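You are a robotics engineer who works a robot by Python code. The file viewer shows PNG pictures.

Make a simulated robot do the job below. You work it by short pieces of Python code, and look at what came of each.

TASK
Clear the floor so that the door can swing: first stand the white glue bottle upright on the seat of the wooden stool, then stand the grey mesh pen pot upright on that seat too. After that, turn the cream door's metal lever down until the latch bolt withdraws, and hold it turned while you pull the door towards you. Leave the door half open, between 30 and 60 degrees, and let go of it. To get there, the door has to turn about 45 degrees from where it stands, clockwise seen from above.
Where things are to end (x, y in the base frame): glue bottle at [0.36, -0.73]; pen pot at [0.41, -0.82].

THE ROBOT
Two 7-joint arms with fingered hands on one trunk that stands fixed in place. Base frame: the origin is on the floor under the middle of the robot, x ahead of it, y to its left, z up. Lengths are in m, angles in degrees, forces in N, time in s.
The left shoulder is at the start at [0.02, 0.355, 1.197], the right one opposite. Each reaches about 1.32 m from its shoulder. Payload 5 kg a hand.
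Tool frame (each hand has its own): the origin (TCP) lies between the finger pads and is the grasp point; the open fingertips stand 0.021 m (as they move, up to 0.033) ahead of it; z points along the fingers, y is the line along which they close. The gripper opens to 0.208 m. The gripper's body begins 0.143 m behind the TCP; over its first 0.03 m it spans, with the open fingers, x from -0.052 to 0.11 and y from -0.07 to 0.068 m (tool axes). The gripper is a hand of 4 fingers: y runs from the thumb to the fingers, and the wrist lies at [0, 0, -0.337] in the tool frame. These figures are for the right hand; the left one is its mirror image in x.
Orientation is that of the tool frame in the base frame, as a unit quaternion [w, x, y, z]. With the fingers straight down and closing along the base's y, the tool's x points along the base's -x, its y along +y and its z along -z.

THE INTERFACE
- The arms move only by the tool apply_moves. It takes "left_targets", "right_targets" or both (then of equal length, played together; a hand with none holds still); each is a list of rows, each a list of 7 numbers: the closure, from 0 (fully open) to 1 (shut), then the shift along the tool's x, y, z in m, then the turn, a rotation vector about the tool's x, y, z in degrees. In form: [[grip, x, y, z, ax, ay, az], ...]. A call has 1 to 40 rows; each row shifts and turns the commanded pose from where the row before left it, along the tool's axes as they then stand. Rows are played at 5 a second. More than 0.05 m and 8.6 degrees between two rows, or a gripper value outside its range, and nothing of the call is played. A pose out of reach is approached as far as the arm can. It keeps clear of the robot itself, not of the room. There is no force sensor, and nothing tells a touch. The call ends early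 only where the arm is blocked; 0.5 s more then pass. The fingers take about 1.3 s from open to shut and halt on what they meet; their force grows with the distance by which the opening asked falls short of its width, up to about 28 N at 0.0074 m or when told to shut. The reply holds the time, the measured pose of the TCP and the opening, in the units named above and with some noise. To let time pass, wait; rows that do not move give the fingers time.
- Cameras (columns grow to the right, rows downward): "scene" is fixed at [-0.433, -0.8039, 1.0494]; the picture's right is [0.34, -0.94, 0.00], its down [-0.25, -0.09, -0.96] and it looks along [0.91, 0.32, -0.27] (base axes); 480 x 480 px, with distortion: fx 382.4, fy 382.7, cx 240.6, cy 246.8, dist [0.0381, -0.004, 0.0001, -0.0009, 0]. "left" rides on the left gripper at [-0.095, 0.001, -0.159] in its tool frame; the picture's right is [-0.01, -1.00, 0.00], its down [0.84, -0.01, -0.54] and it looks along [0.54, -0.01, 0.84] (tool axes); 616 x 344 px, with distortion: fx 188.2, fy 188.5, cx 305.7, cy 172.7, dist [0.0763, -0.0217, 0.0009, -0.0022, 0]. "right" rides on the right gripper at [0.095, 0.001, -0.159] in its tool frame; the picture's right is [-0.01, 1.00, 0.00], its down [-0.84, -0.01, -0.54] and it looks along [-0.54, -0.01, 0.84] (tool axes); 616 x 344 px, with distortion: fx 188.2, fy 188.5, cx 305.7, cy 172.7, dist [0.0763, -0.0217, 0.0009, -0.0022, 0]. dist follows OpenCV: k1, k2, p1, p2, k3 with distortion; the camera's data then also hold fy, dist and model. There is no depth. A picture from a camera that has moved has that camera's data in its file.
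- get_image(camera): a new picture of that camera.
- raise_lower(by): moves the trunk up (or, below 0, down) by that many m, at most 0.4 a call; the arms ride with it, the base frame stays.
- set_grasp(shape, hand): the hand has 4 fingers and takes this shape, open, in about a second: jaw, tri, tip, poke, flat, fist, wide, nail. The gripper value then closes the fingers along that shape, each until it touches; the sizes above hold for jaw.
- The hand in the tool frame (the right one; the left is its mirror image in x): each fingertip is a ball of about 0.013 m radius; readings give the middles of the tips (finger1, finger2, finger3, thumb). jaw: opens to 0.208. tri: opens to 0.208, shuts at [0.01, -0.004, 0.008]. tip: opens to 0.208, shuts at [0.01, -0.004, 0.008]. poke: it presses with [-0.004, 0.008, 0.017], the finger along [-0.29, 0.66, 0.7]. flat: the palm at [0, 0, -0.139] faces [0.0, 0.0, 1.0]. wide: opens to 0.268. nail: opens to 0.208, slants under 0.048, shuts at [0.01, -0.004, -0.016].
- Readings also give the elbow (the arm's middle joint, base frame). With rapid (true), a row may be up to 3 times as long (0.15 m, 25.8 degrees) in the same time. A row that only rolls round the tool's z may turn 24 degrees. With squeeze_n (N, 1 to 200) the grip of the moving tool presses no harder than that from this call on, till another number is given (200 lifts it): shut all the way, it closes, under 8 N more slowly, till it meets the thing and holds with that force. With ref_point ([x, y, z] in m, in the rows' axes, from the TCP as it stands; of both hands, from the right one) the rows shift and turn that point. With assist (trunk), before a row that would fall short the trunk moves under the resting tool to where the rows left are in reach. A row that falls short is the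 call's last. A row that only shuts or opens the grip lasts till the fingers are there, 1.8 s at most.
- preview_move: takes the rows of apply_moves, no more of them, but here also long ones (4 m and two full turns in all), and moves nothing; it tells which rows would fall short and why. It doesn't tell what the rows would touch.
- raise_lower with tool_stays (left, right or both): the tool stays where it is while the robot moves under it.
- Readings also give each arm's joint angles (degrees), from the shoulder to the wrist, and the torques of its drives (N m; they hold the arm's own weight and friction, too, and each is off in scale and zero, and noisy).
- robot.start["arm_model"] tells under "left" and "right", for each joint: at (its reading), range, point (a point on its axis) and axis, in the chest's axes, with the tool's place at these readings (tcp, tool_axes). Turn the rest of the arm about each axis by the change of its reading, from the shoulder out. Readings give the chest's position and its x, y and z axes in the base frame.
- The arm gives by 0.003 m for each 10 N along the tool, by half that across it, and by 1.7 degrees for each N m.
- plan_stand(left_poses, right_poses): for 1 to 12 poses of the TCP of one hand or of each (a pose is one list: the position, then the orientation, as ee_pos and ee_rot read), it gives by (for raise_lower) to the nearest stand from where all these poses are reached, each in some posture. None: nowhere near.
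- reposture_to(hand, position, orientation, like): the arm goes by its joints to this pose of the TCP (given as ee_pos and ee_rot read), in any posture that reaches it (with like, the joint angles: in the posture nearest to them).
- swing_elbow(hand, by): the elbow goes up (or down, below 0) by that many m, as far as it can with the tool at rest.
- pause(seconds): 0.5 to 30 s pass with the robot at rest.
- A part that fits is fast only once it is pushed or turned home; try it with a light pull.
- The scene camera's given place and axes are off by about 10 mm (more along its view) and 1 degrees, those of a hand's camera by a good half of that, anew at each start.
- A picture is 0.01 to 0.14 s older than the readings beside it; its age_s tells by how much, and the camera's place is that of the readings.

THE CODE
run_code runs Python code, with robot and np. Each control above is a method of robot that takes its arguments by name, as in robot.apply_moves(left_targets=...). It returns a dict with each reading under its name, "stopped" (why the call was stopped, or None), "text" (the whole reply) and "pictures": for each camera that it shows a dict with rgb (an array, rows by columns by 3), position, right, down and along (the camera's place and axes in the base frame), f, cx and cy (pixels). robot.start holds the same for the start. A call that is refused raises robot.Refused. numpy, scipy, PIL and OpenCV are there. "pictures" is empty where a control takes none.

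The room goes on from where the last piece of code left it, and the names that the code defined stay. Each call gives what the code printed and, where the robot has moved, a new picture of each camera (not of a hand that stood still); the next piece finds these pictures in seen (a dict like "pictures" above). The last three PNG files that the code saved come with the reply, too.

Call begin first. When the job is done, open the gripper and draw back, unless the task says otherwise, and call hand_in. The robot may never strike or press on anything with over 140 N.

Request:
begin()

```text
The code runs in /workdir/runs/start0.
time: 0.0
left_ee_pos: [0.6715, -0.0716, 1.0989]
left_ee_rot: [0.0, 0.264, 0.965, 0.0]
left_opening: 0.2078
left_shape: jaw
left_fingertips: [[-0.0289, 0.117, 0.0081], [0.0289, 0.1172, 0.0085], [0.0287, -0.1171, 0.0076], [-0.0294, -0.1176, 0.0086]]
left_joint angles: [114.3, 4.8, -95.8, 76.8, -65.7, 92.1, -49.5]
left_joint torques: [59.69, 7.5, 28.01, -8.16, 0.11, -0.1, 0.63]
left_elbow: [0.4876, 0.3611, 1.4039]
right_ee_pos: [0.3774, -0.4282, 1.1972]
right_ee_rot: [0.001, 0.265, 0.964, -0.001]
right_opening: 0.2079
right_shape: jaw
right_fingertips: [[0.029, 0.1158, 0.0093], [-0.0292, 0.1153, 0.009], [-0.029, -0.116, 0.0094], [0.0301, -0.1171, 0.0073]]
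right_joint angles: [10.4, 137.6, 17.0, 128.2, -36.1, 80.5, 157.2]
right_joint torques: [15.74, 26.09, 15.16, -19.0, -0.09, 0.11, 0.13]
right_elbow: [-0.0128, -0.689, 1.5822]
trunk travel left (down, up): [-0.575, 0.046]
chest position: [0.0008, 0.0004, 1.1965]
chest axes: [[1.0, 0.0, -0.0008], [0.0, 1.0, 0.0], [0.0008, 0.0, 1.0]]
at 0 s; pictures: scene, right, left
```

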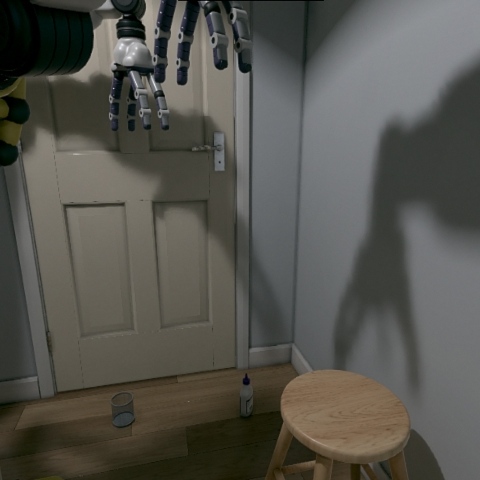

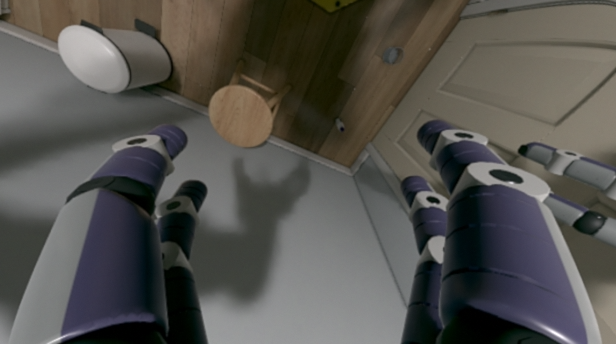

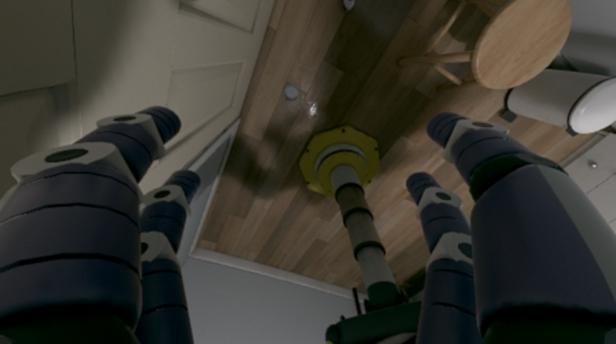

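```python
import pprint, cv2
from PIL import Image
s=robot.start
for k,v in s.items():
    if k=='pictures':
        for c,p in v.items():
            print(c,{a:(b if a!='rgb' else b.shape) for a,b in p.items()})
    elif k=='text': pass
    else: print(k, v)
for c in ['scene','left','right']:
    im=Image.fromarray(s['pictures'][c]['rgb'])
    im.resize((im.width*3,im.height*3),Image.BICUBIC).save(c+'_big.png')
print([m for m in dir(robot) if not m.startswith('_')])
```

```text
stopped None
time 0.0
left_ee_pos [0.6715, -0.0716, 1.0989]
left_ee_rot [0.0, 0.264, 0.965, 0.0]
left_opening 0.2078
left_shape jaw
left_fingertips [[-0.0289, 0.117, 0.0081], [0.0289, 0.1172, 0.0085], [0.0287, -0.1171, 0.0076], [-0.0294, -0.1176, 0.0086]]
left_joint angles [114.3, 4.8, -95.8, 76.8, -65.7, 92.1, -49.5]
left_joint torques [59.69, 7.5, 28.01, -8.16, 0.11, -0.1, 0.63]
left_elbow [0.4876, 0.3611, 1.4039]
right_ee_pos [0.3774, -0.4282, 1.1972]
right_ee_rot [0.001, 0.265, 0.964, -0.001]
right_opening 0.2079
right_shape jaw
right_fingertips [[0.029, 0.1158, 0.0093], [-0.0292, 0.1153, 0.009], [-0.029, -0.116, 0.0094], [0.0301, -0.1171, 0.0073]]
right_joint angles [10.4, 137.6, 17.0, 128.2, -36.1, 80.5, 157.2]
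right_joint torques [15.74, 26.09, 15.16, -19.0, -0.09, 0.11, 0.13]
right_elbow [-0.0128, -0.689, 1.5822]
trunk travel left (down, up) [-0.575, 0.046]
chest position [0.0008, 0.0004, 1.1965]
chest axes [[1.0, 0.0, -0.0008], [0.0, 1.0, 0.0], [0.0008, 0.0, 1.0]]
scene {'position': array([-0.433 , -0.8039,  1.0494]), 'right': array([ 0.336 , -0.9419,  0.    ]), 'down': array([-0.2545, -0.0908, -0.9628]), 'along': array([ 0.9068,  0.3235, -0.2702]), 'f': 382.4, 'cx': 240.6, 'cy': 246.8, 'fy': 382.7, 'dist': array([ 0.0381, -0.004 ,  0.0001, -0.0009,  0.    ]), 'model': 'radial', 'age_s': 0.106, 'rgb': (480, 480, 3)}
right {'position': array([ 0.2944, -0.3788,  1.3577]), 'right': array([0.5232, 0.8522, 0.0023]), 'down': array([ 0.7167, -0.4414,  0.54  ]), 'along': array([ 0.4611, -0.2809, -0.8417]), 'f': 188.2, 'cx': 305.7, 'cy': 172.7, 'fy': 188.5, 'dist': array([ 0.0763, -0.0217,  0.0009, -0.0022,  0.    ]), 'model': 'radial', 'age_s': 0.016, 'rgb': (344, 616, 3)}
left {'position': array([ 0.7537, -0.1193,  1.2582]), 'right': array([-4.978e-01, -8.673e-01,  4.000e-04]), 'down': array([-0.7304,  0.4195,  0.539 ]), 'along': array([-0.4677,  0.2681, -0.8423]), 'f': 188.2, 'cx': 305.7, 'cy': 172.7, 'fy': 188.5, 'dist': array([ 0.0763, -0.0217,  0.0009, -0.0022,  0.    ]), 'model': 'radial', 'age_s': 0.035, 'rgb': (344, 616, 3)}
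arm_model {'left': {'at': [114.3, 4.84, -95.81, 76.79, -65.66, 92.13, -49.45], 'range': [[-66.0, 170.0], [-23.0, 147.0], [-147.0, 147.0], [2.0, 144.0], [-164.0, 164.0], [-115.0, 115.0], [-172.0, 172.0]], 'point': [[0.02, 0.2686, 0.0], [0.02, 0.3553, 0.0], [0.1589, 0.3682, 0.0627], [0.4872, 0.3614, 0.2069], [0.5676, 0.2305, 0.2278], [0.6707, -0.0721, 0.2398], [0.6708, -0.0721, 0.1848]], 'axis': [[0.0, -1.0, 0.0], [-0.4116, 0.0, 0.9114], [-0.9081, -0.0843, -0.4101], [0.4017, 0.1008, -0.9102], [-0.3224, 0.9458, -0.0375], [0.9465, 0.3227, 0.0007], [-0.0007, 0.0, 1.0]], 'slides': [False, False, False, False, False, False, False], 'tcp': [0.671, -0.0721, -0.0973], 'tool_axes': [[-0.8605, 0.5095, -0.0006], [0.5095, 0.8605, 0.0003], [0.0007, 0.0, -1.0]]}, 'right': {'at': [10.43, 137.63, 17.0, 128.23, -36.13, 80.52, 157.19], 'range': [[-66.0, 170.0], [-23.0, 147.0], [-147.0, 147.0], [2.0, 144.0], [-164.0, 164.0], [-115.0, 115.0], [-172.0, 172.0]], 'point': [[0.02, -0.2686, 0.0], [0.02, -0.3553, 0.0], [-0.0004, -0.4584, 0.1111], [-0.0145, -0.6908, 0.3839], [0.1219, -0.6172, 0.3892], [0.3757, -0.4295, 0.3376], [0.3759, -0.4294, 0.2826]], 'axis': [[0.0, -1.0, 0.0], [-0.9835, 0.0, -0.1811], [-0.1338, -0.674, 0.7265], [-0.4042, 0.7065, 0.581], [0.7935, 0.5867, -0.1614], [-0.5947, 0.804, -0.0011], [0.0033, 0.0011, -1.0]], 'slides': [False, False, False, False, False, False, False], 'tcp': [0.3768, -0.4291, 0.0005], 'tool_axes': [[-0.8598, 0.5106, -0.0023], [0.5106, 0.8598, 0.0027], [0.0033, 0.0011, -1.0]]}}
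['Refused', 'start']
at 0 s; pictures: scene_big.png, left_big.png, right_big.png
```

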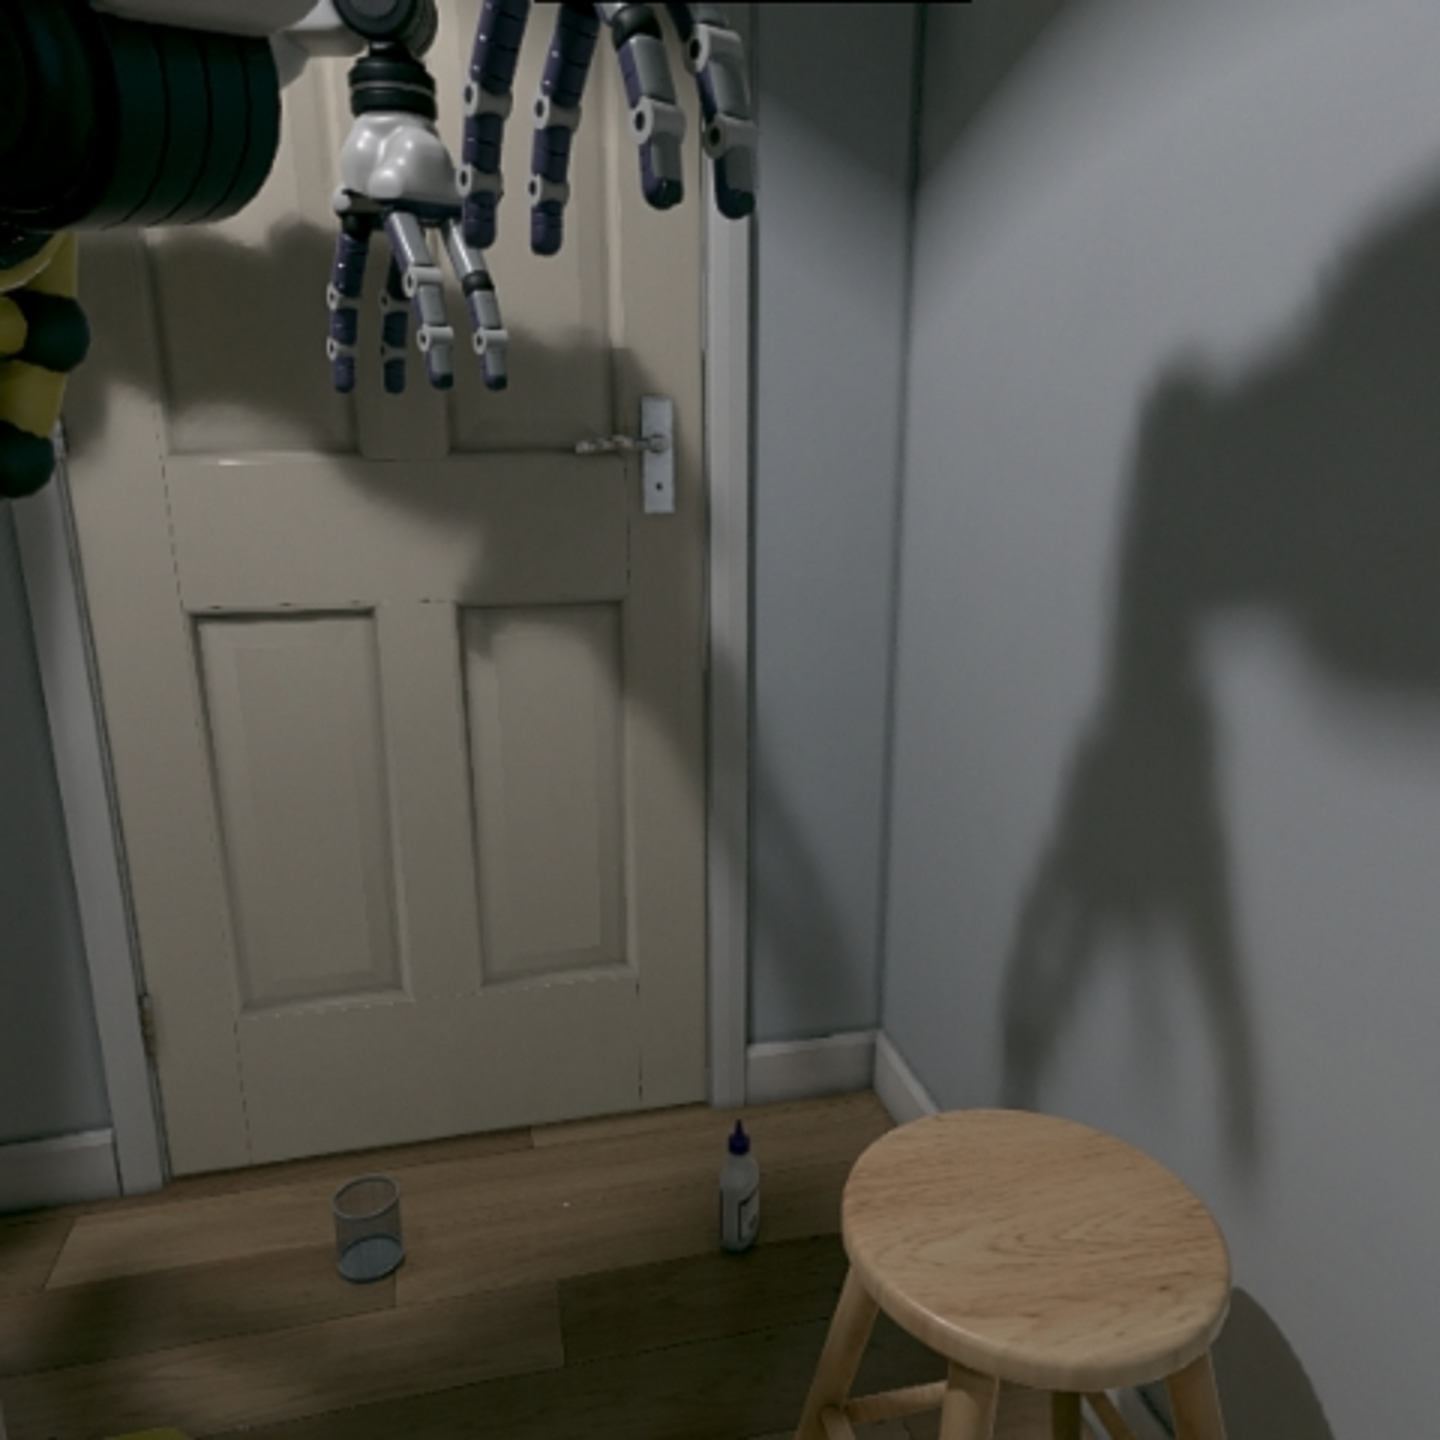

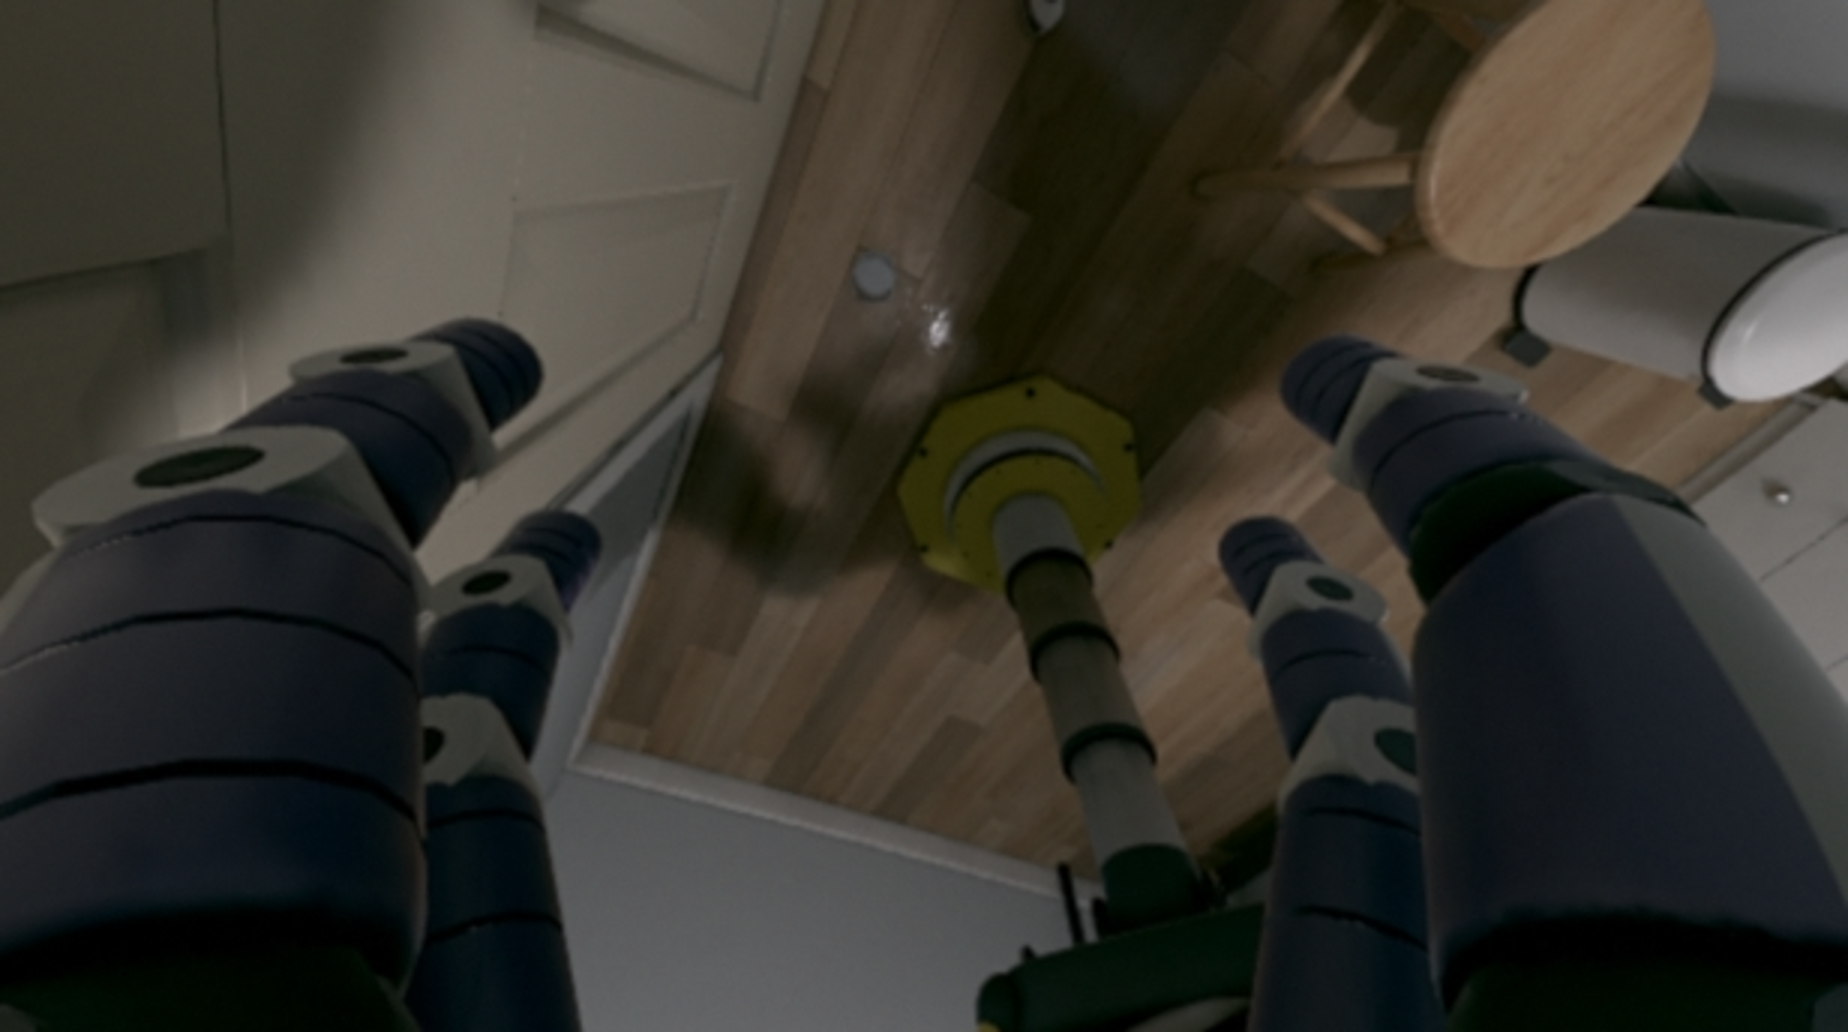

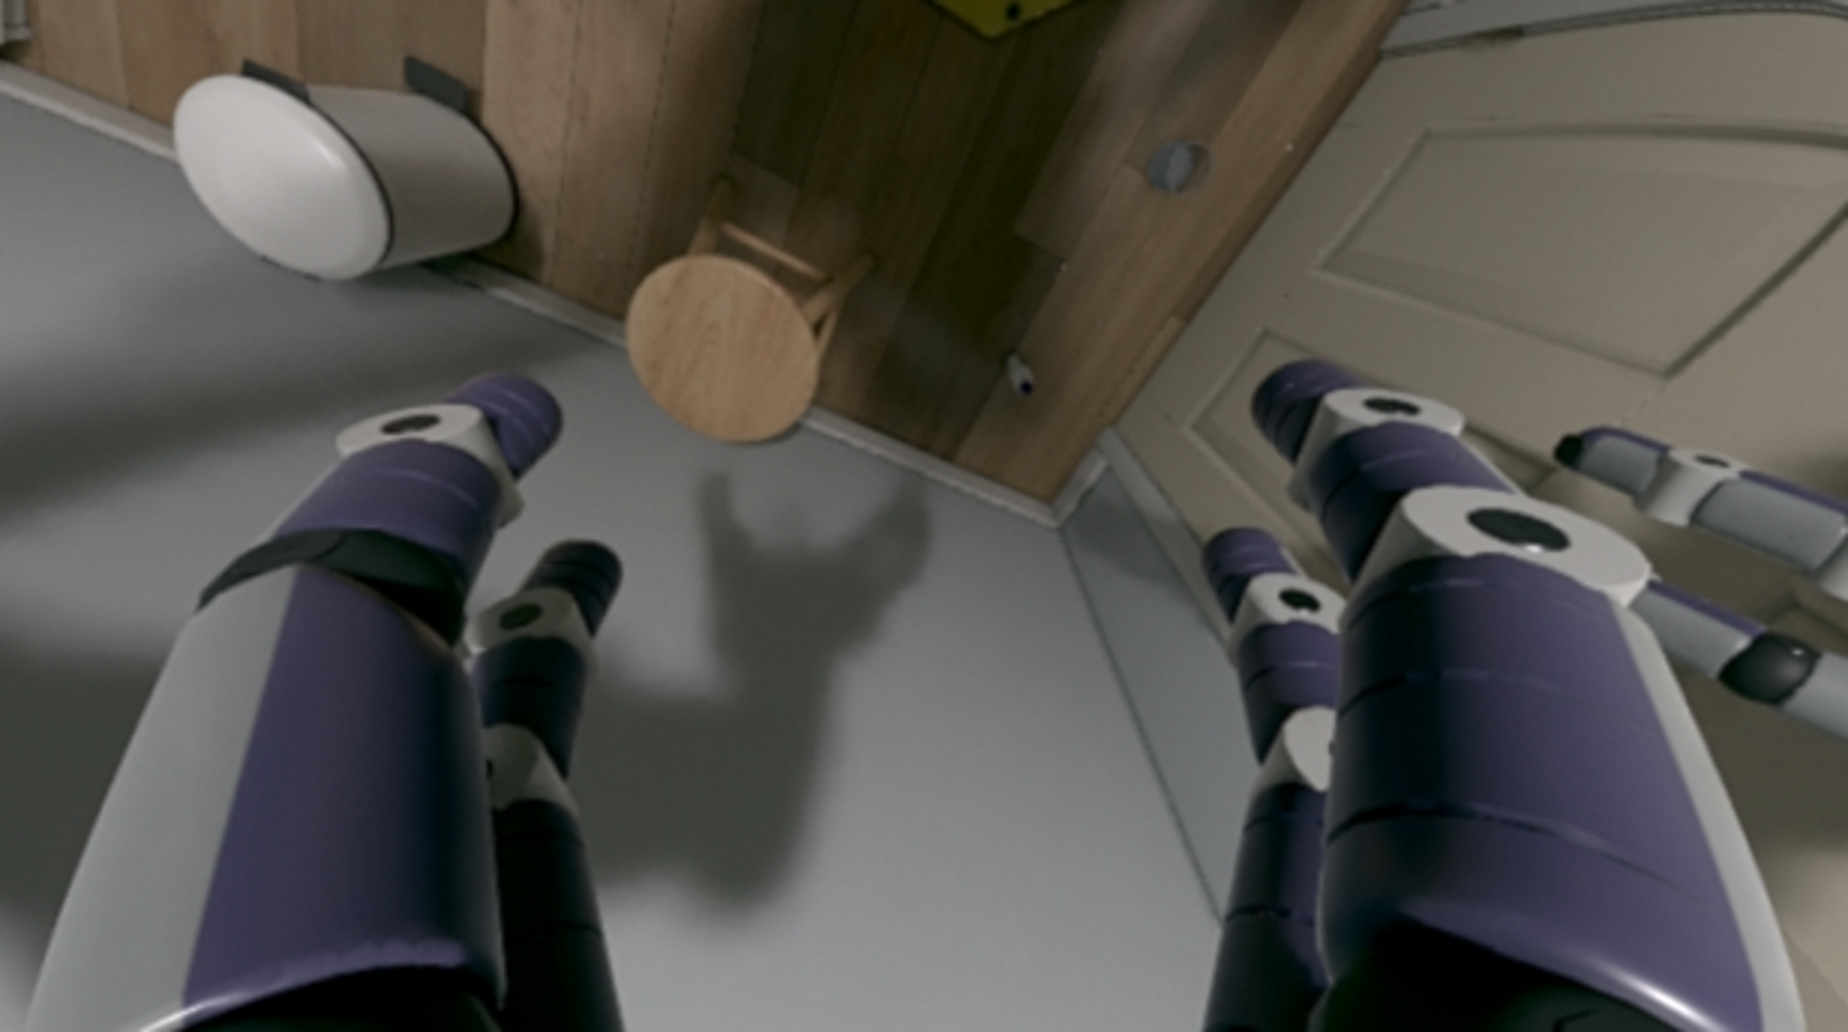

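```python
from scipy.spatial.transform import Rotation as R
np.set_printoptions(precision=4,suppress=True,linewidth=160)
def KD(p): return np.array([[p['f'],0,p['cx']],[0,p.get('fy',p['f']),p['cy']],[0,0,1.]]), np.array(p['dist'],float)
def ray(p,u,v):
    K,D=KD(p)
    x,y=cv2.undistortPointsIter(np.array([[[u,v]]],float),K,D,None,None,(3,100,1e-9))[0,0]
    d=np.array(p['right'])*x+np.array(p['down'])*y+np.array(p['along'])
    return np.array(p['position'],float), d/np.linalg.norm(d)
def proj(p,P):
    K,D=KD(p); P=np.atleast_2d(np.array(P,float))-p['position']
    Q=np.stack([P@p['right'],P@p['down'],P@p['along']],1)
    return cv2.projectPoints(Q,np.zeros(3),np.zeros(3),K,D)[0][:,0]
def onz(p,u,v,z=0):
    o,d=ray(p,u,v); return o+d*(z-o[2])/d[2]
def onplane(p,u,v,P0,n):
    o,d=ray(p,u,v); return o+d*np.dot(np.array(P0)-o,n)/np.dot(d,n)
def tri(obs):
    A=np.zeros((3,3));b=np.zeros(3);rs=[]
    for p,u,v in obs:
        o,d=ray(p,u,v);M=np.eye(3)-np.outer(d,d);A+=M;b+=M@o;rs.append((M,o))
    X=np.linalg.solve(A,b)
    return X,np.array([np.linalg.norm(M@(X-o)) for M,o in rs])
def b3(X,Y,k=3): return ((X+.5)/k-.5,(Y+.5)/k-.5)
S0,L0,R0=[s['pictures'][c] for c in ['scene','left','right']]
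print('bottle base',onz(S0,*b3(738,1243)), 'tip',tri([(S0,*b3(739,1122)),(R0,*b3(1028,390))]))
print('pot base',onz(S0,*b3(370,1257)),onz(L0,*b3(873,276)),onz(R0,*b3(1172,168)))
print('door bottom hinge',onz(S0,*b3(172,1177)),onz(L0,*b3(720,355)),onz(R0,*b3(1381,57)))
print('door bottom latch',onz(S0,*b3(708,1101)),onz(R0,*b3(1113,425)))
print('corner',onz(S0,*b3(874,1090)),onz(R0,*b3(1050,503)))
print('right wall',onz(R0,*b3(625,322)),onz(R0,*b3(810,402)),onz(R0,*b3(10,62)))
print('stool',tri([(S0,*b3(1035,1232)),(R0,*b3(722,347))]))
print('left corner',onz(L0,*b3(590,742)),onz(L0,*b3(1060,868)))
for X,Y in [(1029,373),(897,485),(1143,480),(920,560)]: print('base',onz(L0,*b3(X,Y)))
print('bin',onz(R0,*b3(515,200)),onz(R0,*b3(470,110)))
```

```text
bottle base [ 0.7888 -0.3896  0.    ] tip (array([ 0.7776, -0.3959,  0.1901]), array([0.0018, 0.0018]))
pot base [0.6074 0.0524 0.    ] [0.6144 0.0664 0.    ] [0.5952 0.0369 0.    ]
door bottom hinge [0.6536 0.4199 0.    ] [0.6438 0.4456 0.    ] [0.6324 0.4036 0.    ]
door bottom latch [ 1.0807 -0.239   0.    ] [ 1.0564 -0.2564  0.    ]
corner [ 1.2007 -0.4818  0.    ] [ 1.1863 -0.4894  0.    ]
right wall [ 0.2329 -1.121   0.    ] [ 0.5994 -0.8802  0.    ] [-0.6744 -1.7182  0.    ]
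stool (array([ 0.3556, -0.7767,  0.4486]), array([0., 0.]))
left corner [-0.1675  1.6867  0.    ] [-1.7382  0.6247  0.    ]
base [ 0.2695 -0.131   0.    ]
base [0.1711 0.2765 0.    ]
base [-0.1252 -0.2669  0.    ]
base [-0.0641  0.3435  0.    ]
bin [-0.0424 -1.1236 -0.    ] [-0.177  -1.0684  0.    ]
at 0 s; pictures: none, as the robot has not moved
```

```python
from scipy.optimize import least_squares
AM=s['arm_model']
def q2R(q): return R.from_quat([q[1],q[2],q[3],q[0]]).as_matrix()
def R2q(M):
    x,y,z,w=R.from_matrix(M).as_quat(); return [float(w),float(x),float(y),float(z)]
def fk(h,q,chest=(0,0,1.1965)):
    m=AM[h];Rm=np.eye(3);t=np.zeros(3);pts=[]
    for i in range(7):
        a=np.array(m['axis'][i]);a=a/np.linalg.norm(a);p=np.array(m['point'][i])
        pts.append(Rm@p+t)
        Ri=R.from_rotvec(a*np.radians(q[i]-m['at'][i])).as_matrix()
        t=t+Rm@(p-Ri@p);Rm=Rm@Ri
    tcp=Rm@np.array(m['tcp'])+t
    T=R.from_matrix(Rm@np.array(m['tool_axes']).T).as_matrix()
    c=np.array(chest)
    return tcp+c,T,np.array(pts)+c
def ik(h,P,T,q0,chest=(0,0,1.1965),w=0.0003,margin=3):
    rg=np.array(AM[h]['range']);lo=rg[:,0]+margin;hi=rg[:,1]-margin
    q0=np.clip(np.array(q0,float),lo+.01,hi-.01)
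    def f(q):
        p,M,_=fk(h,q,chest)
        return np.r_[p-P,0.3*R.from_matrix(T.T@M).as_rotvec(),w*np.radians(q-q0)]
    r=least_squares(f,q0,bounds=(lo,hi))
    return r.x,np.linalg.norm(r.fun[:6])
H=np.array([0.645,0.42,0]);ud=np.array([0.538,-0.843,0]);nd=np.array([-0.843,-0.538,0]);ez=np.array([0,0,1.])
W0=np.array([1.19,-0.485,0]);nw=np.array([-0.55,0.835,0])
def dd(P): return (np.array(P)-H)@nd
def dw(P): return (np.array(P)-W0)@nw
print('lever pivot on door',onplane(S0,*b3(657,442),H,nd), 'tip',onplane(S0,*b3(578,448),H+0.055*nd,nd),'root',onplane(S0,*b3(660,442),H+0.055*nd,nd))
for h in ['left','right']:
    p,T,pts=fk(h,s[h+'_joint angles']);print(p,T,pts,sep='\n')
for q in [[0,0,0,2,0,0,0],[0,30,0,90,0,0,0],[0,80,0,100,0,0,0],[0,80,-90,100,0,0,0],[-30,30,0,110,0,0,0]]:
    p,T,pts=fk('left',q);print(q,p,T[:,2],pts[3],pts[5])
```

```text
lever pivot on door [ 1.0328 -0.1877  1.019 ] tip [ 0.9266 -0.1235  1.0129] root [ 0.9835 -0.2127  1.02  ]
[ 0.6709 -0.0726  1.0991]
[[-0.8596  0.511   0.0015]
 [ 0.511   0.8596 -0.0001]
 [-0.0013  0.0007 -1.    ]]
[[ 0.02    0.2686  1.1965]
 [ 0.02    0.3553  1.1965]
 [ 0.1589  0.3681  1.2592]
 [ 0.4872  0.361   1.4034]
 [ 0.5675  0.2301  1.4243]
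 [ 0.6703 -0.0726  1.4362]
 [ 0.6705 -0.0726  1.3812]]
[ 0.377  -0.4289  1.197 ]
[[-0.8596  0.511   0.0031]
 [ 0.511   0.8596  0.0025]
 [-0.0014  0.0037 -1.    ]]
[[ 0.02   -0.2686  1.1965]
 [ 0.02   -0.3553  1.1965]
 [-0.0003 -0.4585  1.3076]
 [-0.0143 -0.691   1.5802]
 [ 0.1221 -0.6174  1.5856]
 [ 0.376  -0.4297  1.5341]
 [ 0.3762 -0.4296  1.4791]]
[0, 0, 0, 2, 0, 0, 0] [ 0.0484  0.3552 -0.1215] [ 0.0351 -0.0001 -0.9994] [0.0572 0.3553 0.6869] [0.0366 0.3553 0.2154]
[0, 30, 0, 90, 0, 0, 0] [0.8647 0.6286 0.7231] [ 1.     -0.      0.0002] [0.0572 0.6102 0.7552] [0.5276 0.6287 0.723 ]
[0, 80, 0, 100, 0, 0, 0] [0.8589 0.7551 1.1261] [ 0.9848 -0.1712  0.0303] [0.0572 0.8572 1.108 ] [0.5269 0.8128 1.1159]
[0, 80, -90, 100, 0, 0, 0] [0.02   0.6093 0.2999] [ 0.0001 -0.3422 -0.9396] [0.02   0.8507 1.0713] [0.0201 0.7247 0.6166]
[-30, 30, 0, 110, 0, 0, 0] [0.6042 0.4894 0.591 ] [ 0.9619 -0.171  -0.2131] [-0.1685  0.6102  0.7957] [0.2799 0.5471 0.6629]
at 0 s; pictures: none, as the robot has not moved
```

```python
import time
def rod(a,th):
    K=np.array([[0,-a[2],a[1]],[a[2],0,-a[0]],[-a[1],a[0],0]])
    return np.eye(3)+np.sin(th)[:,None,None]*K+(1-np.cos(th))[:,None,None]*(K@K)
def fkN(h,Q,cz=1.1965):
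    m=AM[h];Q=np.atleast_2d(Q);n=len(Q);Rm=np.tile(np.eye(3),(n,1,1));t=np.zeros((n,3));pts=[]
    for i in range(7):
        a=np.array(m['axis'][i]);a=a/np.linalg.norm(a);p=np.array(m['point'][i])
        pts.append(Rm@p+t);Ri=rod(a,np.radians(Q[:,i]-m['at'][i]))
        t=t+np.einsum('nij,nj->ni',Rm,p-Ri@p);Rm=Rm@Ri
    c=np.array([0,0,cz])
    return Rm@np.array(m['tcp'])+t+c,Rm@np.array(m['tool_axes']).T,np.stack(pts,1)+c
def bodypts(h,Q,cz=1.1965):
    p,T,pts=fkN(h,Q,cz);e=pts[:,3];w=pts[:,5];sh=pts[:,1]
    return np.stack([e,(e+w)/2,w,(w+p)/2,p,p+0.12*T[:,:,1],p-0.12*T[:,:,1]],1)
def selfd(B,cz=1.1965):
    zc=np.clip(B[...,2],0,cz+0.35);d1=np.sqrt(B[...,0]**2+B[...,1]**2+(B[...,2]-zc)**2)-0.12
    yc=np.clip(B[...,1],-.36,.36);d2=np.sqrt(B[...,0]**2+(B[...,1]-yc)**2+(B[...,2]-cz)**2)-0.12
    return np.minimum(d1,d2)
qa=np.array(s['left_joint angles'],float)
qp=np.array([-15,70,-75,110,0,0,0.])
p,T,pts=fk('left',qp);print(p,T,pts[3],pts[5])
N=14;rg=np.array(AM['left']['range'])
def cost(x):
    Q=np.vstack([qa,x.reshape(N,7),qp]);B=bodypts('left',Q[1:-1])
    return np.r_[np.diff(Q,axis=0).ravel()*0.002,3*np.minimum((B-H)@nd-0.22,0).ravel(),3*np.minimum(selfd(B)-0.16,0).ravel(),3*np.minimum(B[...,2]-0.35,0).ravel(),3*np.minimum(np.linalg.norm(B[...,:2]-[0.377,-0.428],axis=-1)-0.33,0).ravel()]
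x0=np.linspace(qa,qp,N+2)[1:-1].ravel()
r=least_squares(cost,x0,bounds=(np.tile(rg[:,0]+5,N),np.tile(rg[:,1]-5,N)),max_nfev=150)
Qpark=np.vstack([qa,r.x.reshape(N,7),qp]);B=bodypts('left',Qpark)
for q,b in zip(Qpark,B): print(q.round(0),'wall',((b-H)@nd).min().round(3),'self',selfd(b).min().round(3),'el',b[0].round(2),'tcp',b[4].round(2))
```

```text
[0.0085 0.3402 0.3447] [[ 0.996   0.0778  0.0446]
 [ 0.0884 -0.7699 -0.632 ]
 [-0.0149  0.6334 -0.7737]] [-0.0245  0.8219  0.993 ] [-0.0065  0.5532  0.6055]
[114.   5. -96.  77. -66.  92. -50.] wall 0.136 self 0.409 el [0.49 0.36 1.4 ] tcp [ 0.67 -0.07  1.1 ]
[107.  -8. -94.  59. -68.  73. -39.] wall 0.219 self 0.398 el [0.5  0.25 1.34] tcp [ 0.74 -0.29  1.07]
[ 96. -11. -93.  56. -70.  63. -38.] wall 0.22 self 0.393 el [0.51 0.22 1.24] tcp [ 0.73 -0.36  0.95]
[ 83. -11. -93.  55. -71.  53. -38.] wall 0.22 self 0.394 el [0.51 0.22 1.13] tcp [ 0.71 -0.4   0.82]
[ 71.  -7. -93.  54. -73.  43. -37.] wall 0.22 self 0.399 el [0.49 0.25 1.03] tcp [ 0.7  -0.38  0.69]
[ 59.  -1. -93.  56. -74.  34. -37.] wall 0.22 self 0.406 el [0.46 0.31 0.93] tcp [ 0.69 -0.32  0.54]
[ 49.   8. -92.  61. -72.  26. -35.] wall 0.219 self 0.406 el [0.4  0.39 0.86] tcp [ 0.63 -0.22  0.43]
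[ 42.  17. -88.  69. -65.  23. -32.] wall 0.22 self 0.4 el [0.35 0.47 0.83] tcp [ 0.6  -0.16  0.42]
[ 36.  24. -85.  76. -57.  20. -28.] wall 0.23 self 0.332 el [0.3  0.53 0.81] tcp [ 0.55 -0.11  0.41]
[ 30.  30. -83.  82. -49.  18. -24.] wall 0.245 self 0.275 el [0.25 0.58 0.8 ] tcp [ 0.51 -0.06  0.4 ]
[ 24.  37. -80.  88. -41.  15. -20.] wall 0.262 self 0.23 el [0.2  0.63 0.81] tcp [0.47 0.   0.4 ]
[ 18.  44. -77.  94. -33.  13. -16.] wall 0.266 self 0.196 el [0.15 0.68 0.82] tcp [0.42 0.06 0.4 ]
[ 12.  50. -75. 100. -25.  10. -12.] wall 0.279 self 0.174 el [0.1  0.73 0.85] tcp [0.38 0.12 0.41]
[  6.  57. -72. 106. -17.   8.  -9.] wall 0.302 self 0.163 el [0.06 0.76 0.89] tcp [0.33 0.17 0.42]
[ -1.  64. -70. 112.  -8.   5.  -5.] wall 0.316 self 0.16 el [0.03 0.8  0.94] tcp [0.28 0.22 0.43]
[-15.  70. -75. 110.   0.   0.   0.] wall 0.348 self 0.128 el [-0.02  0.82  0.99] tcp [0.01 0.34 0.34]
at 0 s; pictures: none, as the robot has not moved
```

```python
last=s
def upd(r):
    global last
    last=r
    if r.get('stopped'): print('STOPPED:',r['stopped'])
    return r
def cz(): return last['chest position'][2]
def st(h,r=None):
    r=r or last
    print(h,'t',r['time'],'pos',r[h+'_ee_pos'],'rot',r[h+'_ee_rot'],'open',r[h+'_opening'],'q',r[h+'_joint angles'],'elbow',r[h+'_elbow'],'cz',r['chest position'][2])
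def goq(h,q):
    p,T,_=fk(h,q,(0,0,cz()))
    return upd(robot.reposture_to(hand=h,position=[float(x) for x in p],orientation=R2q(T),like=[float(x) for x in q]))
for i in [1,3,5]:
    r=goq('left',Qpark[i]);st('left')
print(r['text'])
```

```text
left t 1.6 pos [0.7357, -0.289, 1.0714] rot [0.054, 0.129, 0.976, -0.167] open 0.2079 q [106.6, -8.7, -92.2, 57.8, -69.2, 74.9, -38.6] elbow [0.4978, 0.2404, 1.3373] cz 1.1965
left t 4.0 pos [0.7075, -0.3948, 0.8223] rot [-0.024, 0.041, 0.944, -0.325] open 0.2079 q [83.0, -10.8, -93.2, 55.0, -71.5, 53.0, -37.7] elbow [0.5111, 0.2246, 1.1366] cz 1.1965
left t 6.4 pos [0.6873, -0.3156, 0.5448] rot [-0.073, -0.145, 0.899, -0.407] open 0.2079 q [58.9, -0.9, -93.0, 55.8, -73.8, 33.6, -37.3] elbow [0.4533, 0.3089, 0.9345] cz 1.1968
time: 6.4
left_ee_pos: [0.6873, -0.3156, 0.5448]
left_ee_rot: [-0.073, -0.145, 0.899, -0.407]
left_opening: 0.2079
left_shape: jaw
left_fingertips: [[-0.0289, 0.117, 0.0081], [0.0289, 0.1172, 0.0085], [0.0287, -0.1171, 0.0076], [-0.0294, -0.1176, 0.0086]]
left_joint angles: [58.9, -0.9, -93.0, 55.8, -73.8, 33.6, -37.3]
left_joint torques: [58.9, -15.93, 25.12, 13.21, 1.68, -1.84, 0.48]
left_elbow: [0.4533, 0.3089, 0.9345]
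right_ee_pos: [0.3773, -0.4282, 1.1972]
right_ee_rot: [0.001, 0.265, 0.964, -0.001]
right_opening: 0.2079
right_shape: jaw
right_fingertips: [[0.029, 0.1158, 0.0093], [-0.0292, 0.1153, 0.009], [-0.029, -0.116, 0.0094], [0.0301, -0.1171, 0.0073]]
right_joint angles: [10.4, 137.6, 17.0, 128.3, -36.1, 80.5, 157.2]
right_joint torques: [15.1, 26.91, 15.55, -19.53, 0.01, 0.27, -0.05]
right_elbow: [-0.0128, -0.689, 1.5822]
trunk travel left (down, up): [-0.575, 0.046]
chest position: [0.0007, 0.0004, 1.1968]
chest axes: [[1.0, 0.0, -0.0007], [0.0, 1.0, 0.0], [0.0007, 0.0, 1.0]]
at 6 s; pictures: scene, left
```

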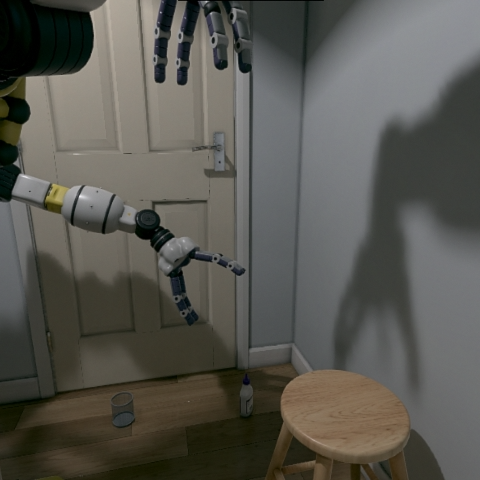

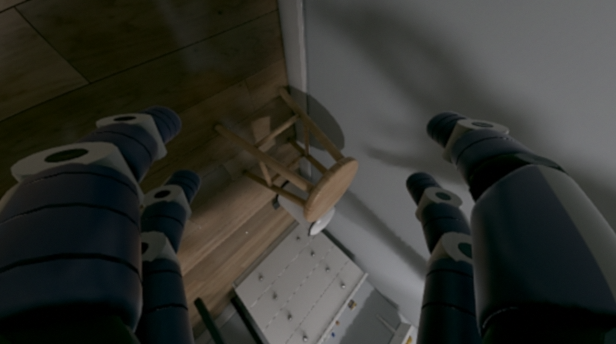

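```python
PIC={'L1':seen['left'],'S1':seen['scene']}
for i in [7,9,11]:
    r=goq('left',Qpark[i]);st('left')
for q in [[0,75,-60,105,0,0,0],[-10,85,-80,100,90,80,0],[-10,85,-80,100,-90,80,0],[-10,85,-80,100,0,80,0],[-10,85,-80,100,0,-80,0],[0,70,-70,95,-40,50,-10]]:
    Q=np.linspace(Qpark[11],q,10);B=bodypts('left',Q);p,T,pts=fk('left',q)
    print(q,'wall',((B-H)@nd).min().round(3),'self',selfd(B).min().round(3),'tcp',p,'z',T[:,2],'wrist',pts[5])
```

```text
left t 8.4 pos [0.5949, -0.1627, 0.4206] rot [-0.175, -0.376, 0.791, -0.45] open 0.2079 q [41.2, 17.1, -87.1, 69.3, -65.5, 22.9, -32.2] elbow [0.3512, 0.4719, 0.8235] cz 1.1967
left t 10.0 pos [0.5072, -0.0561, 0.4013] rot [-0.297, -0.579, 0.621, -0.437] open 0.2079 q [28.8, 30.3, -81.3, 81.5, -50.5, 18.3, -23.8] elbow [0.2451, 0.583, 0.7974] cz 1.1964
left t 11.7 pos [0.4225, 0.0601, 0.4008] rot [0.375, 0.74, -0.416, 0.373] open 0.2079 q [17.5, 43.8, -77.2, 93.9, -34.1, 12.4, -15.0] elbow [0.1471, 0.6789, 0.8234] cz 1.1963
[0, 75, -60, 105, 0, 0, 0] wall 0.068 self 0.196 tcp [0.4334 0.4949 0.4178] z [ 0.483  -0.4667 -0.7409] wrist [0.2707 0.6522 0.6676]
[-10, 85, -80, 100, 90, 80, 0] wall 0.033 self 0.161 tcp [0.3455 0.7644 0.5949] z [ 0.9853 -0.0298 -0.1682] wrist [0.0133 0.7745 0.6516]
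[-10, 85, -80, 100, -90, 80, 0] wall 0.266 self 0.082 tcp [-0.3184  0.7544  0.5952] z [-0.9841 -0.0596 -0.1672] wrist [0.0133 0.7744 0.6516]
[-10, 85, -80, 100, 0, 80, 0] wall 0.266 self 0.093 tcp [0.0184 0.4387 0.6806] z [ 0.0151 -0.9962  0.0861] wrist [0.0134 0.7745 0.6516]
[-10, 85, -80, 100, 0, -80, 0] wall 0.113 self 0.196 tcp [0.0086 1.0801 0.5094] z [-0.0139  0.9067 -0.4216] wrist [0.0134 0.7745 0.6516]
[0, 70, -70, 95, -40, 50, -10] wall 0.247 self 0.129 tcp [0.1061 0.3806 0.4192] z [-0.2612 -0.849  -0.4593] wrist [0.1942 0.6668 0.5741]
at 12 s; pictures: scene, left
```

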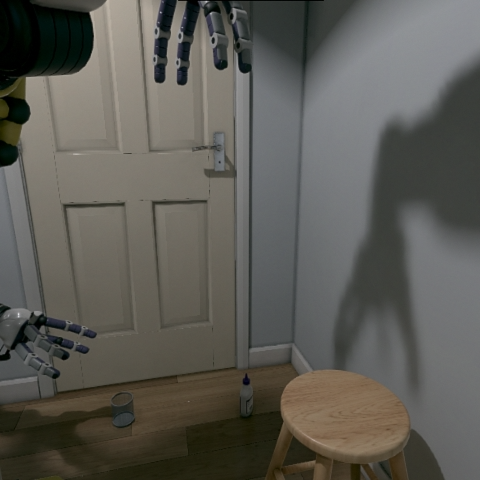

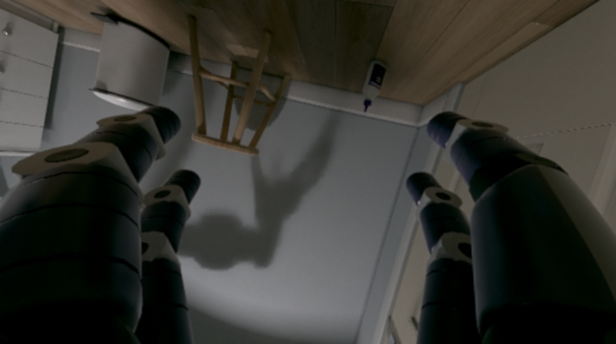

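```python
PIC['L2']=seen['left'];PIC['S2']=seen['scene']
path=[Qpark[11],[2,62,-73,106,-40,10,-8],[-10,85,-80,100,-80,15,0],[-10,85,-80,100,-90,80,0]]
ok=True
for a,b in zip(path[:-1],path[1:]):
    B=bodypts('left',np.linspace(a,b,10));w_=((B-H)@nd).min();s_=selfd(B).min();print(w_,s_,B[...,2].min());ok&=w_>0.2 and s_>0.12
if ok:
    for q in path[1:]:
        goq('left',q);st('left')
def crop(p,x0,y0,x1,y1,k,name,gain=1.0,gamma=1.0):
    a=(255*np.clip((p['rgb']/255.*gain),0,1)**gamma).astype(np.uint8)
    im=Image.fromarray(a).crop((x0,y0,x1,y1));im.resize((im.width*k,im.height*k),Image.BICUBIC).save(name)
crop(PIC['L2'],160,0,460,180,5,'a.png',1.5,0.8)
```

```text
0.266062167105925 0.11527315960569484 0.33884414729701945
0.29670897637763766 0.11527315960569484 0.2870751325821922
0.29670897637763766 0.3864520964713598 0.3056447993639974
at 12 s; pictures: a.png
```

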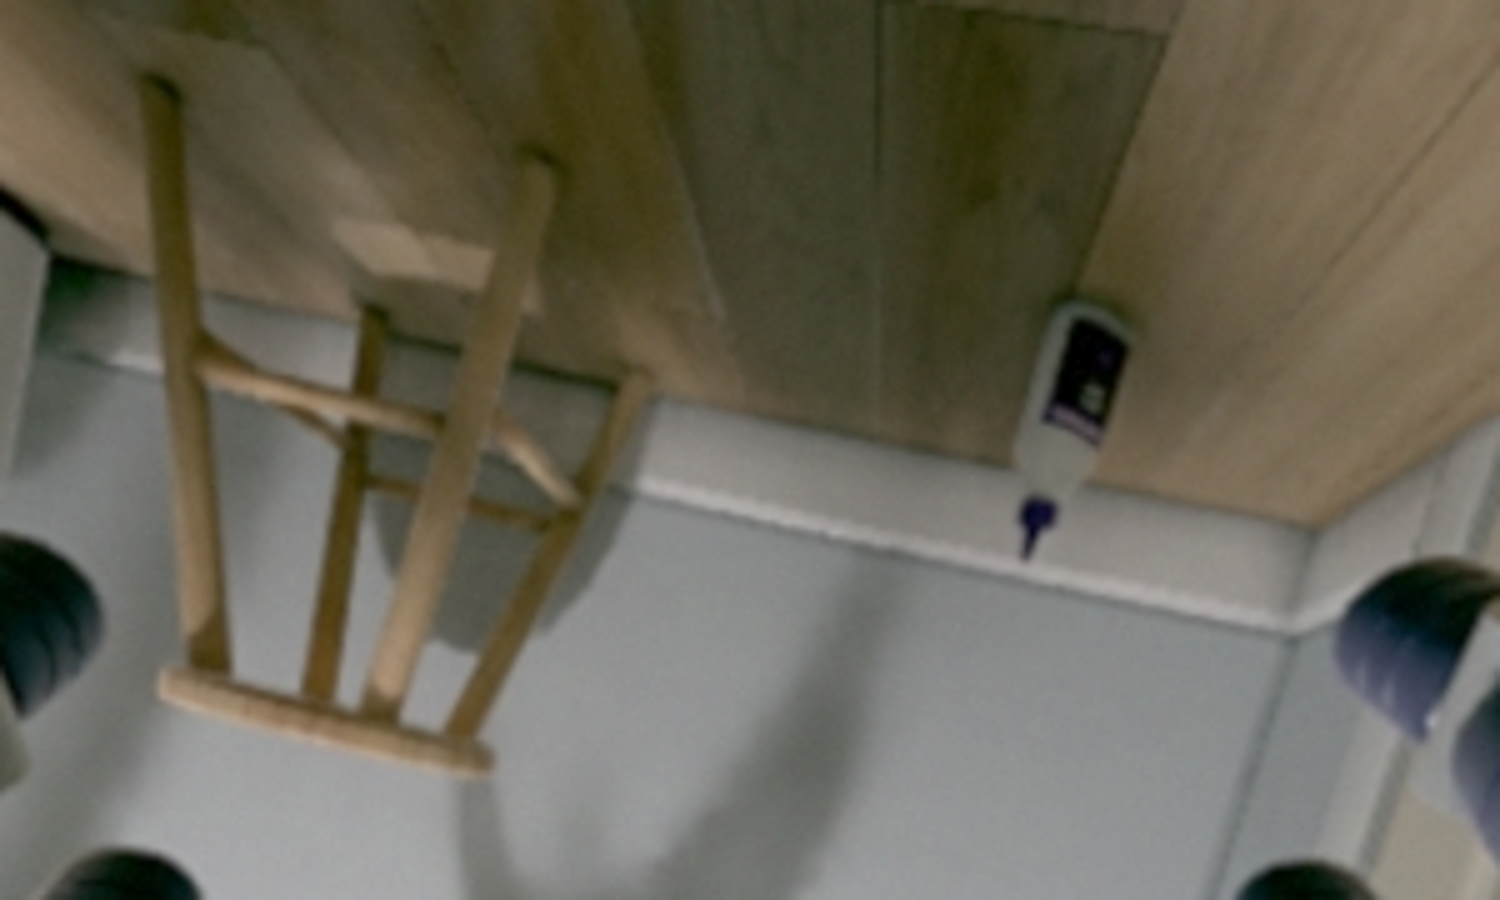

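```python
for q in path[1:]:
    goq('left',q);st('left')
p=PIC['L2'];print(p['position'])
def cp(X,Y,x0,y0,k): return (x0+(X+.5)/k-.5,y0+(Y+.5)/k-.5)
print('tip',tri([(S0,*b3(739,1122)),(R0,*b3(1028,390)),(p,*cp(1027,560,160,0,5))]))
print('seat top',tri([(S0,*b3(1035,1232)),(R0,*b3(722,347)),(p,*cp(322,738,160,0,5))]))
for X,Y in [(60,255),(650,398),(1310,528)]: print('skirt',onz(p,*cp(X,Y,160,0,5)))
for X,Y in [(160,85),(540,158),(635,372),(372,312)]: print('leg',onz(p,*cp(X,Y,160,0,5)))
```

```text
left t 13.6 pos [0.2489, 0.2373, 0.3825] rot [0.348, 0.808, -0.385, 0.278] open 0.2079 q [2.3, 62.1, -73.5, 106.0, -38.2, 9.7, -9.9] elbow [0.0377, 0.7889, 0.9314] cz 1.1962
left t 15.9 pos [-0.0713, 0.6749, 0.3406] rot [0.199, 0.746, -0.636, 0.004] open 0.2079 q [-7.1, 84.9, -83.2, 99.7, -77.2, 14.4, -2.6] elbow [0.0136, 0.8615, 1.1151] cz 1.1962
left t 18.7 pos [-0.3188, 0.7542, 0.5947] rot [-0.524, -0.484, 0.592, 0.375] open 0.2079 q [-5.1, 85.1, -85.3, 99.9, -89.5, 79.3, -0.1] elbow [0.0162, 0.8617, 1.1183] cz 1.1962
[0.3475 0.2289 0.3901]
tip (array([ 0.7928, -0.391 ,  0.1753]), array([0.0036, 0.0101, 0.0074]))
seat top (array([ 0.3519, -0.7753,  0.4551]), array([0.0034, 0.0035, 0.0031]))
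skirt [-0.028 -1.293  0.   ]
skirt [ 0.6088 -0.9009  0.    ]
skirt [ 1.2052 -0.5042 -0.    ]
leg [ 0.1535 -0.73    0.    ]
leg [ 0.4125 -0.5551  0.    ]
leg [ 0.5744 -0.8484  0.    ]
leg [ 0.3133 -1.0161  0.    ]
at 19 s; pictures: scene, left
```

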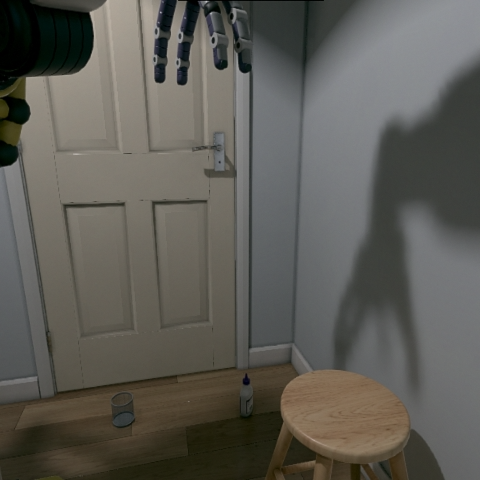

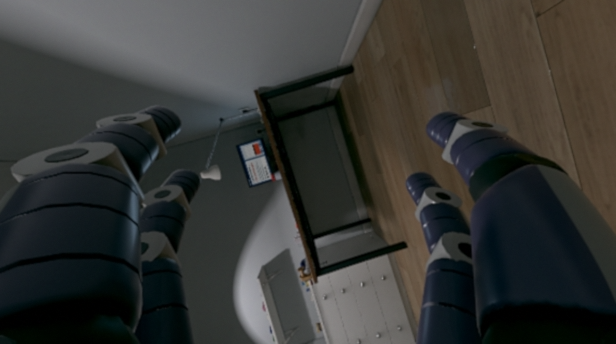

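```python
def Tdown(a):
    a=np.radians(a);y=np.array([np.cos(a),np.sin(a),0]);z=np.array([0,0,-1.]);return np.stack([np.cross(y,z),y,z],1)
def pose(h='right'): return np.array(last[h+'_ee_pos']),q2R(last[h+'_ee_rot'])
GR={'right':0.0,'left':0.0}
def rows_for(poses,P0,T0,g):
    rows=[]
    for i,(P,T) in enumerate(poses):
        gi=g[i] if hasattr(g,'__len__') else g
        rows.append([float(gi)]+[float(x) for x in T0.T@(P-P0)]+[float(x) for x in np.degrees(R.from_matrix(T0.T@T).as_rotvec())])
        P0,T0=P,T
    return rows
def interp(P0,T0,P,T,step,ang,ease=True):
    rv=R.from_matrix(T0.T@T).as_rotvec()
    n=max(1,int(np.ceil(max(np.linalg.norm(P-P0)/step,np.degrees(np.linalg.norm(rv))/ang))))
    if ease and n>=3:
        w=np.r_[0.33,0.67,np.ones(n-1),0.67,0.33];ts=np.cumsum(w)/w.sum()
    else: ts=np.arange(1,n+1)/n
    return [(P0+(P-P0)*t,T0@R.from_rotvec(rv*t).as_matrix()) for t in ts]
def play(rows,h='right',**kw):
    for i in range(0,len(rows),40):
        r=upd(robot.apply_moves(**{h+'_targets':rows[i:i+40]},**kw))
        if r.get('stopped'): print(r['text']);break
    return r
def moveto(P,T=None,g=None,step=0.035,ang=6,h='right',pre=False,**kw):
    P0,T0=pose(h);P=np.array(P,float);T=T0 if T is None else T
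    if g is not None and not pre: GR[h]=g
    rows=rows_for(interp(P0,T0,P,T,step,ang),P0,T0,GR[h])
    if pre: return robot.preview_move(**{h+'_targets':rows[:40]})['text']
    r=play(rows,h,**kw);P1,T1=pose(h)
    print('err',(P1-P).round(4),np.degrees(R.from_matrix(T.T@T1).magnitude()).round(2));st(h)
    return r
upd(robot.raise_lower(by=-0.28));st('right');st('left')
print(moveto([0.76,-0.39,0.42],Tdown(90),pre=True))
```

```text
right t 22.8 pos [0.3759, -0.4298, 0.9171] rot [0.001, 0.265, 0.964, 0.0] open 0.2079 q [20.7, 146.6, 9.0, 130.2, -29.7, 75.5, 148.7] elbow [-0.0436, -0.6289, 1.3389] cz 0.9193
left t 22.8 pos [-0.3189, 0.7545, 0.3155] rot [-0.525, -0.483, 0.591, 0.377] open 0.2079 q [-15.3, 84.6, -71.4, 99.7, -91.1, 78.8, -0.1] elbow [0.0238, 0.8569, 0.8375] cz 0.9193
every row is in reach
right fingertips at the last pose, as now bent (base frame): [[0.732, -0.272, 0.411], [0.79, -0.272, 0.411], [0.79, -0.504, 0.411], [0.731, -0.505, 0.412]]
at 23 s; pictures: scene, right, left
```

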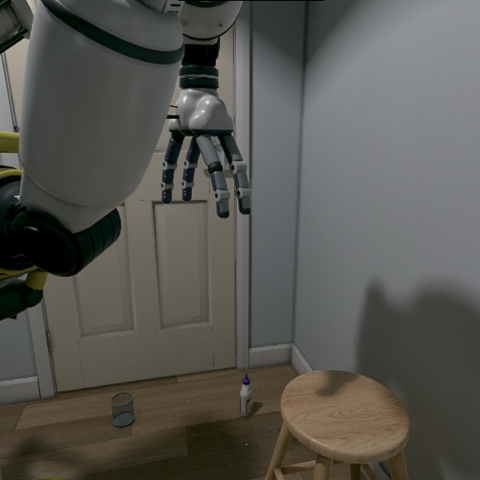

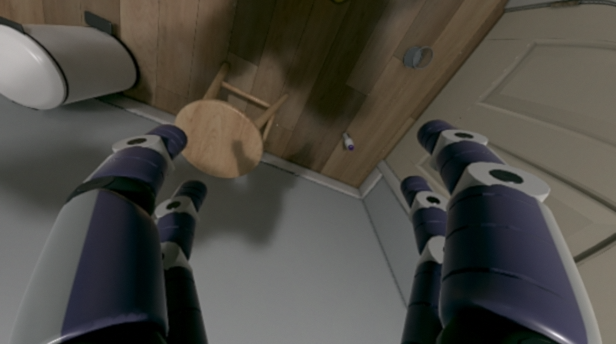

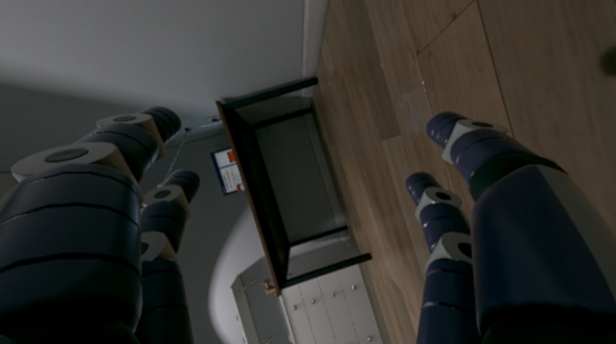

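```python
PIC['R1']=seen['right']
moveto([0.74,-0.39,0.45],Tdown(90));PIC['R2']=upd(robot.get_image(camera='right'))['pictures']['right'] if False else robot.get_image(camera='right')['pictures']['right']
moveto([0.78,-0.39,0.26],Tdown(90));PIC['R3']=robot.get_image(camera='right')['pictures']['right']
def show(p,name,k=3,gain=1.4,gamma=0.8): crop(p,0,0,p['rgb'].shape[1],p['rgb'].shape[0],k,name,gain,gamma)
crop(PIC['R2'],208,0,408,200,5,'a.png',1.5,0.8);crop(PIC['R3'],208,0,408,200,5,'b.png',1.5,0.8)
```

```text
err [ 0.0008  0.0038 -0.0015] 0.16
right t 27.2 pos [0.7408, -0.3862, 0.4485] rot [-0.001, -0.001, 1.0, 0.0] open 0.2079 q [-60.1, 146.1, 35.8, 95.7, -67.8, 51.2, 133.6] elbow [0.447, -0.6165, 1.0708] cz 0.9161
err [-0.0277 -0.0012  0.1291] 0.0
right t 28.4 pos [0.7523, -0.3912, 0.3891] rot [0.0, 0.0, 1.0, 0.0] open 0.2079 q [-66.4, 147.0, 36.8, 91.6, -70.3, 48.7, 133.4] elbow [0.4655, -0.6145, 1.0258] cz 0.9171
at 28 s; pictures: scene, right, a.png, b.png
```

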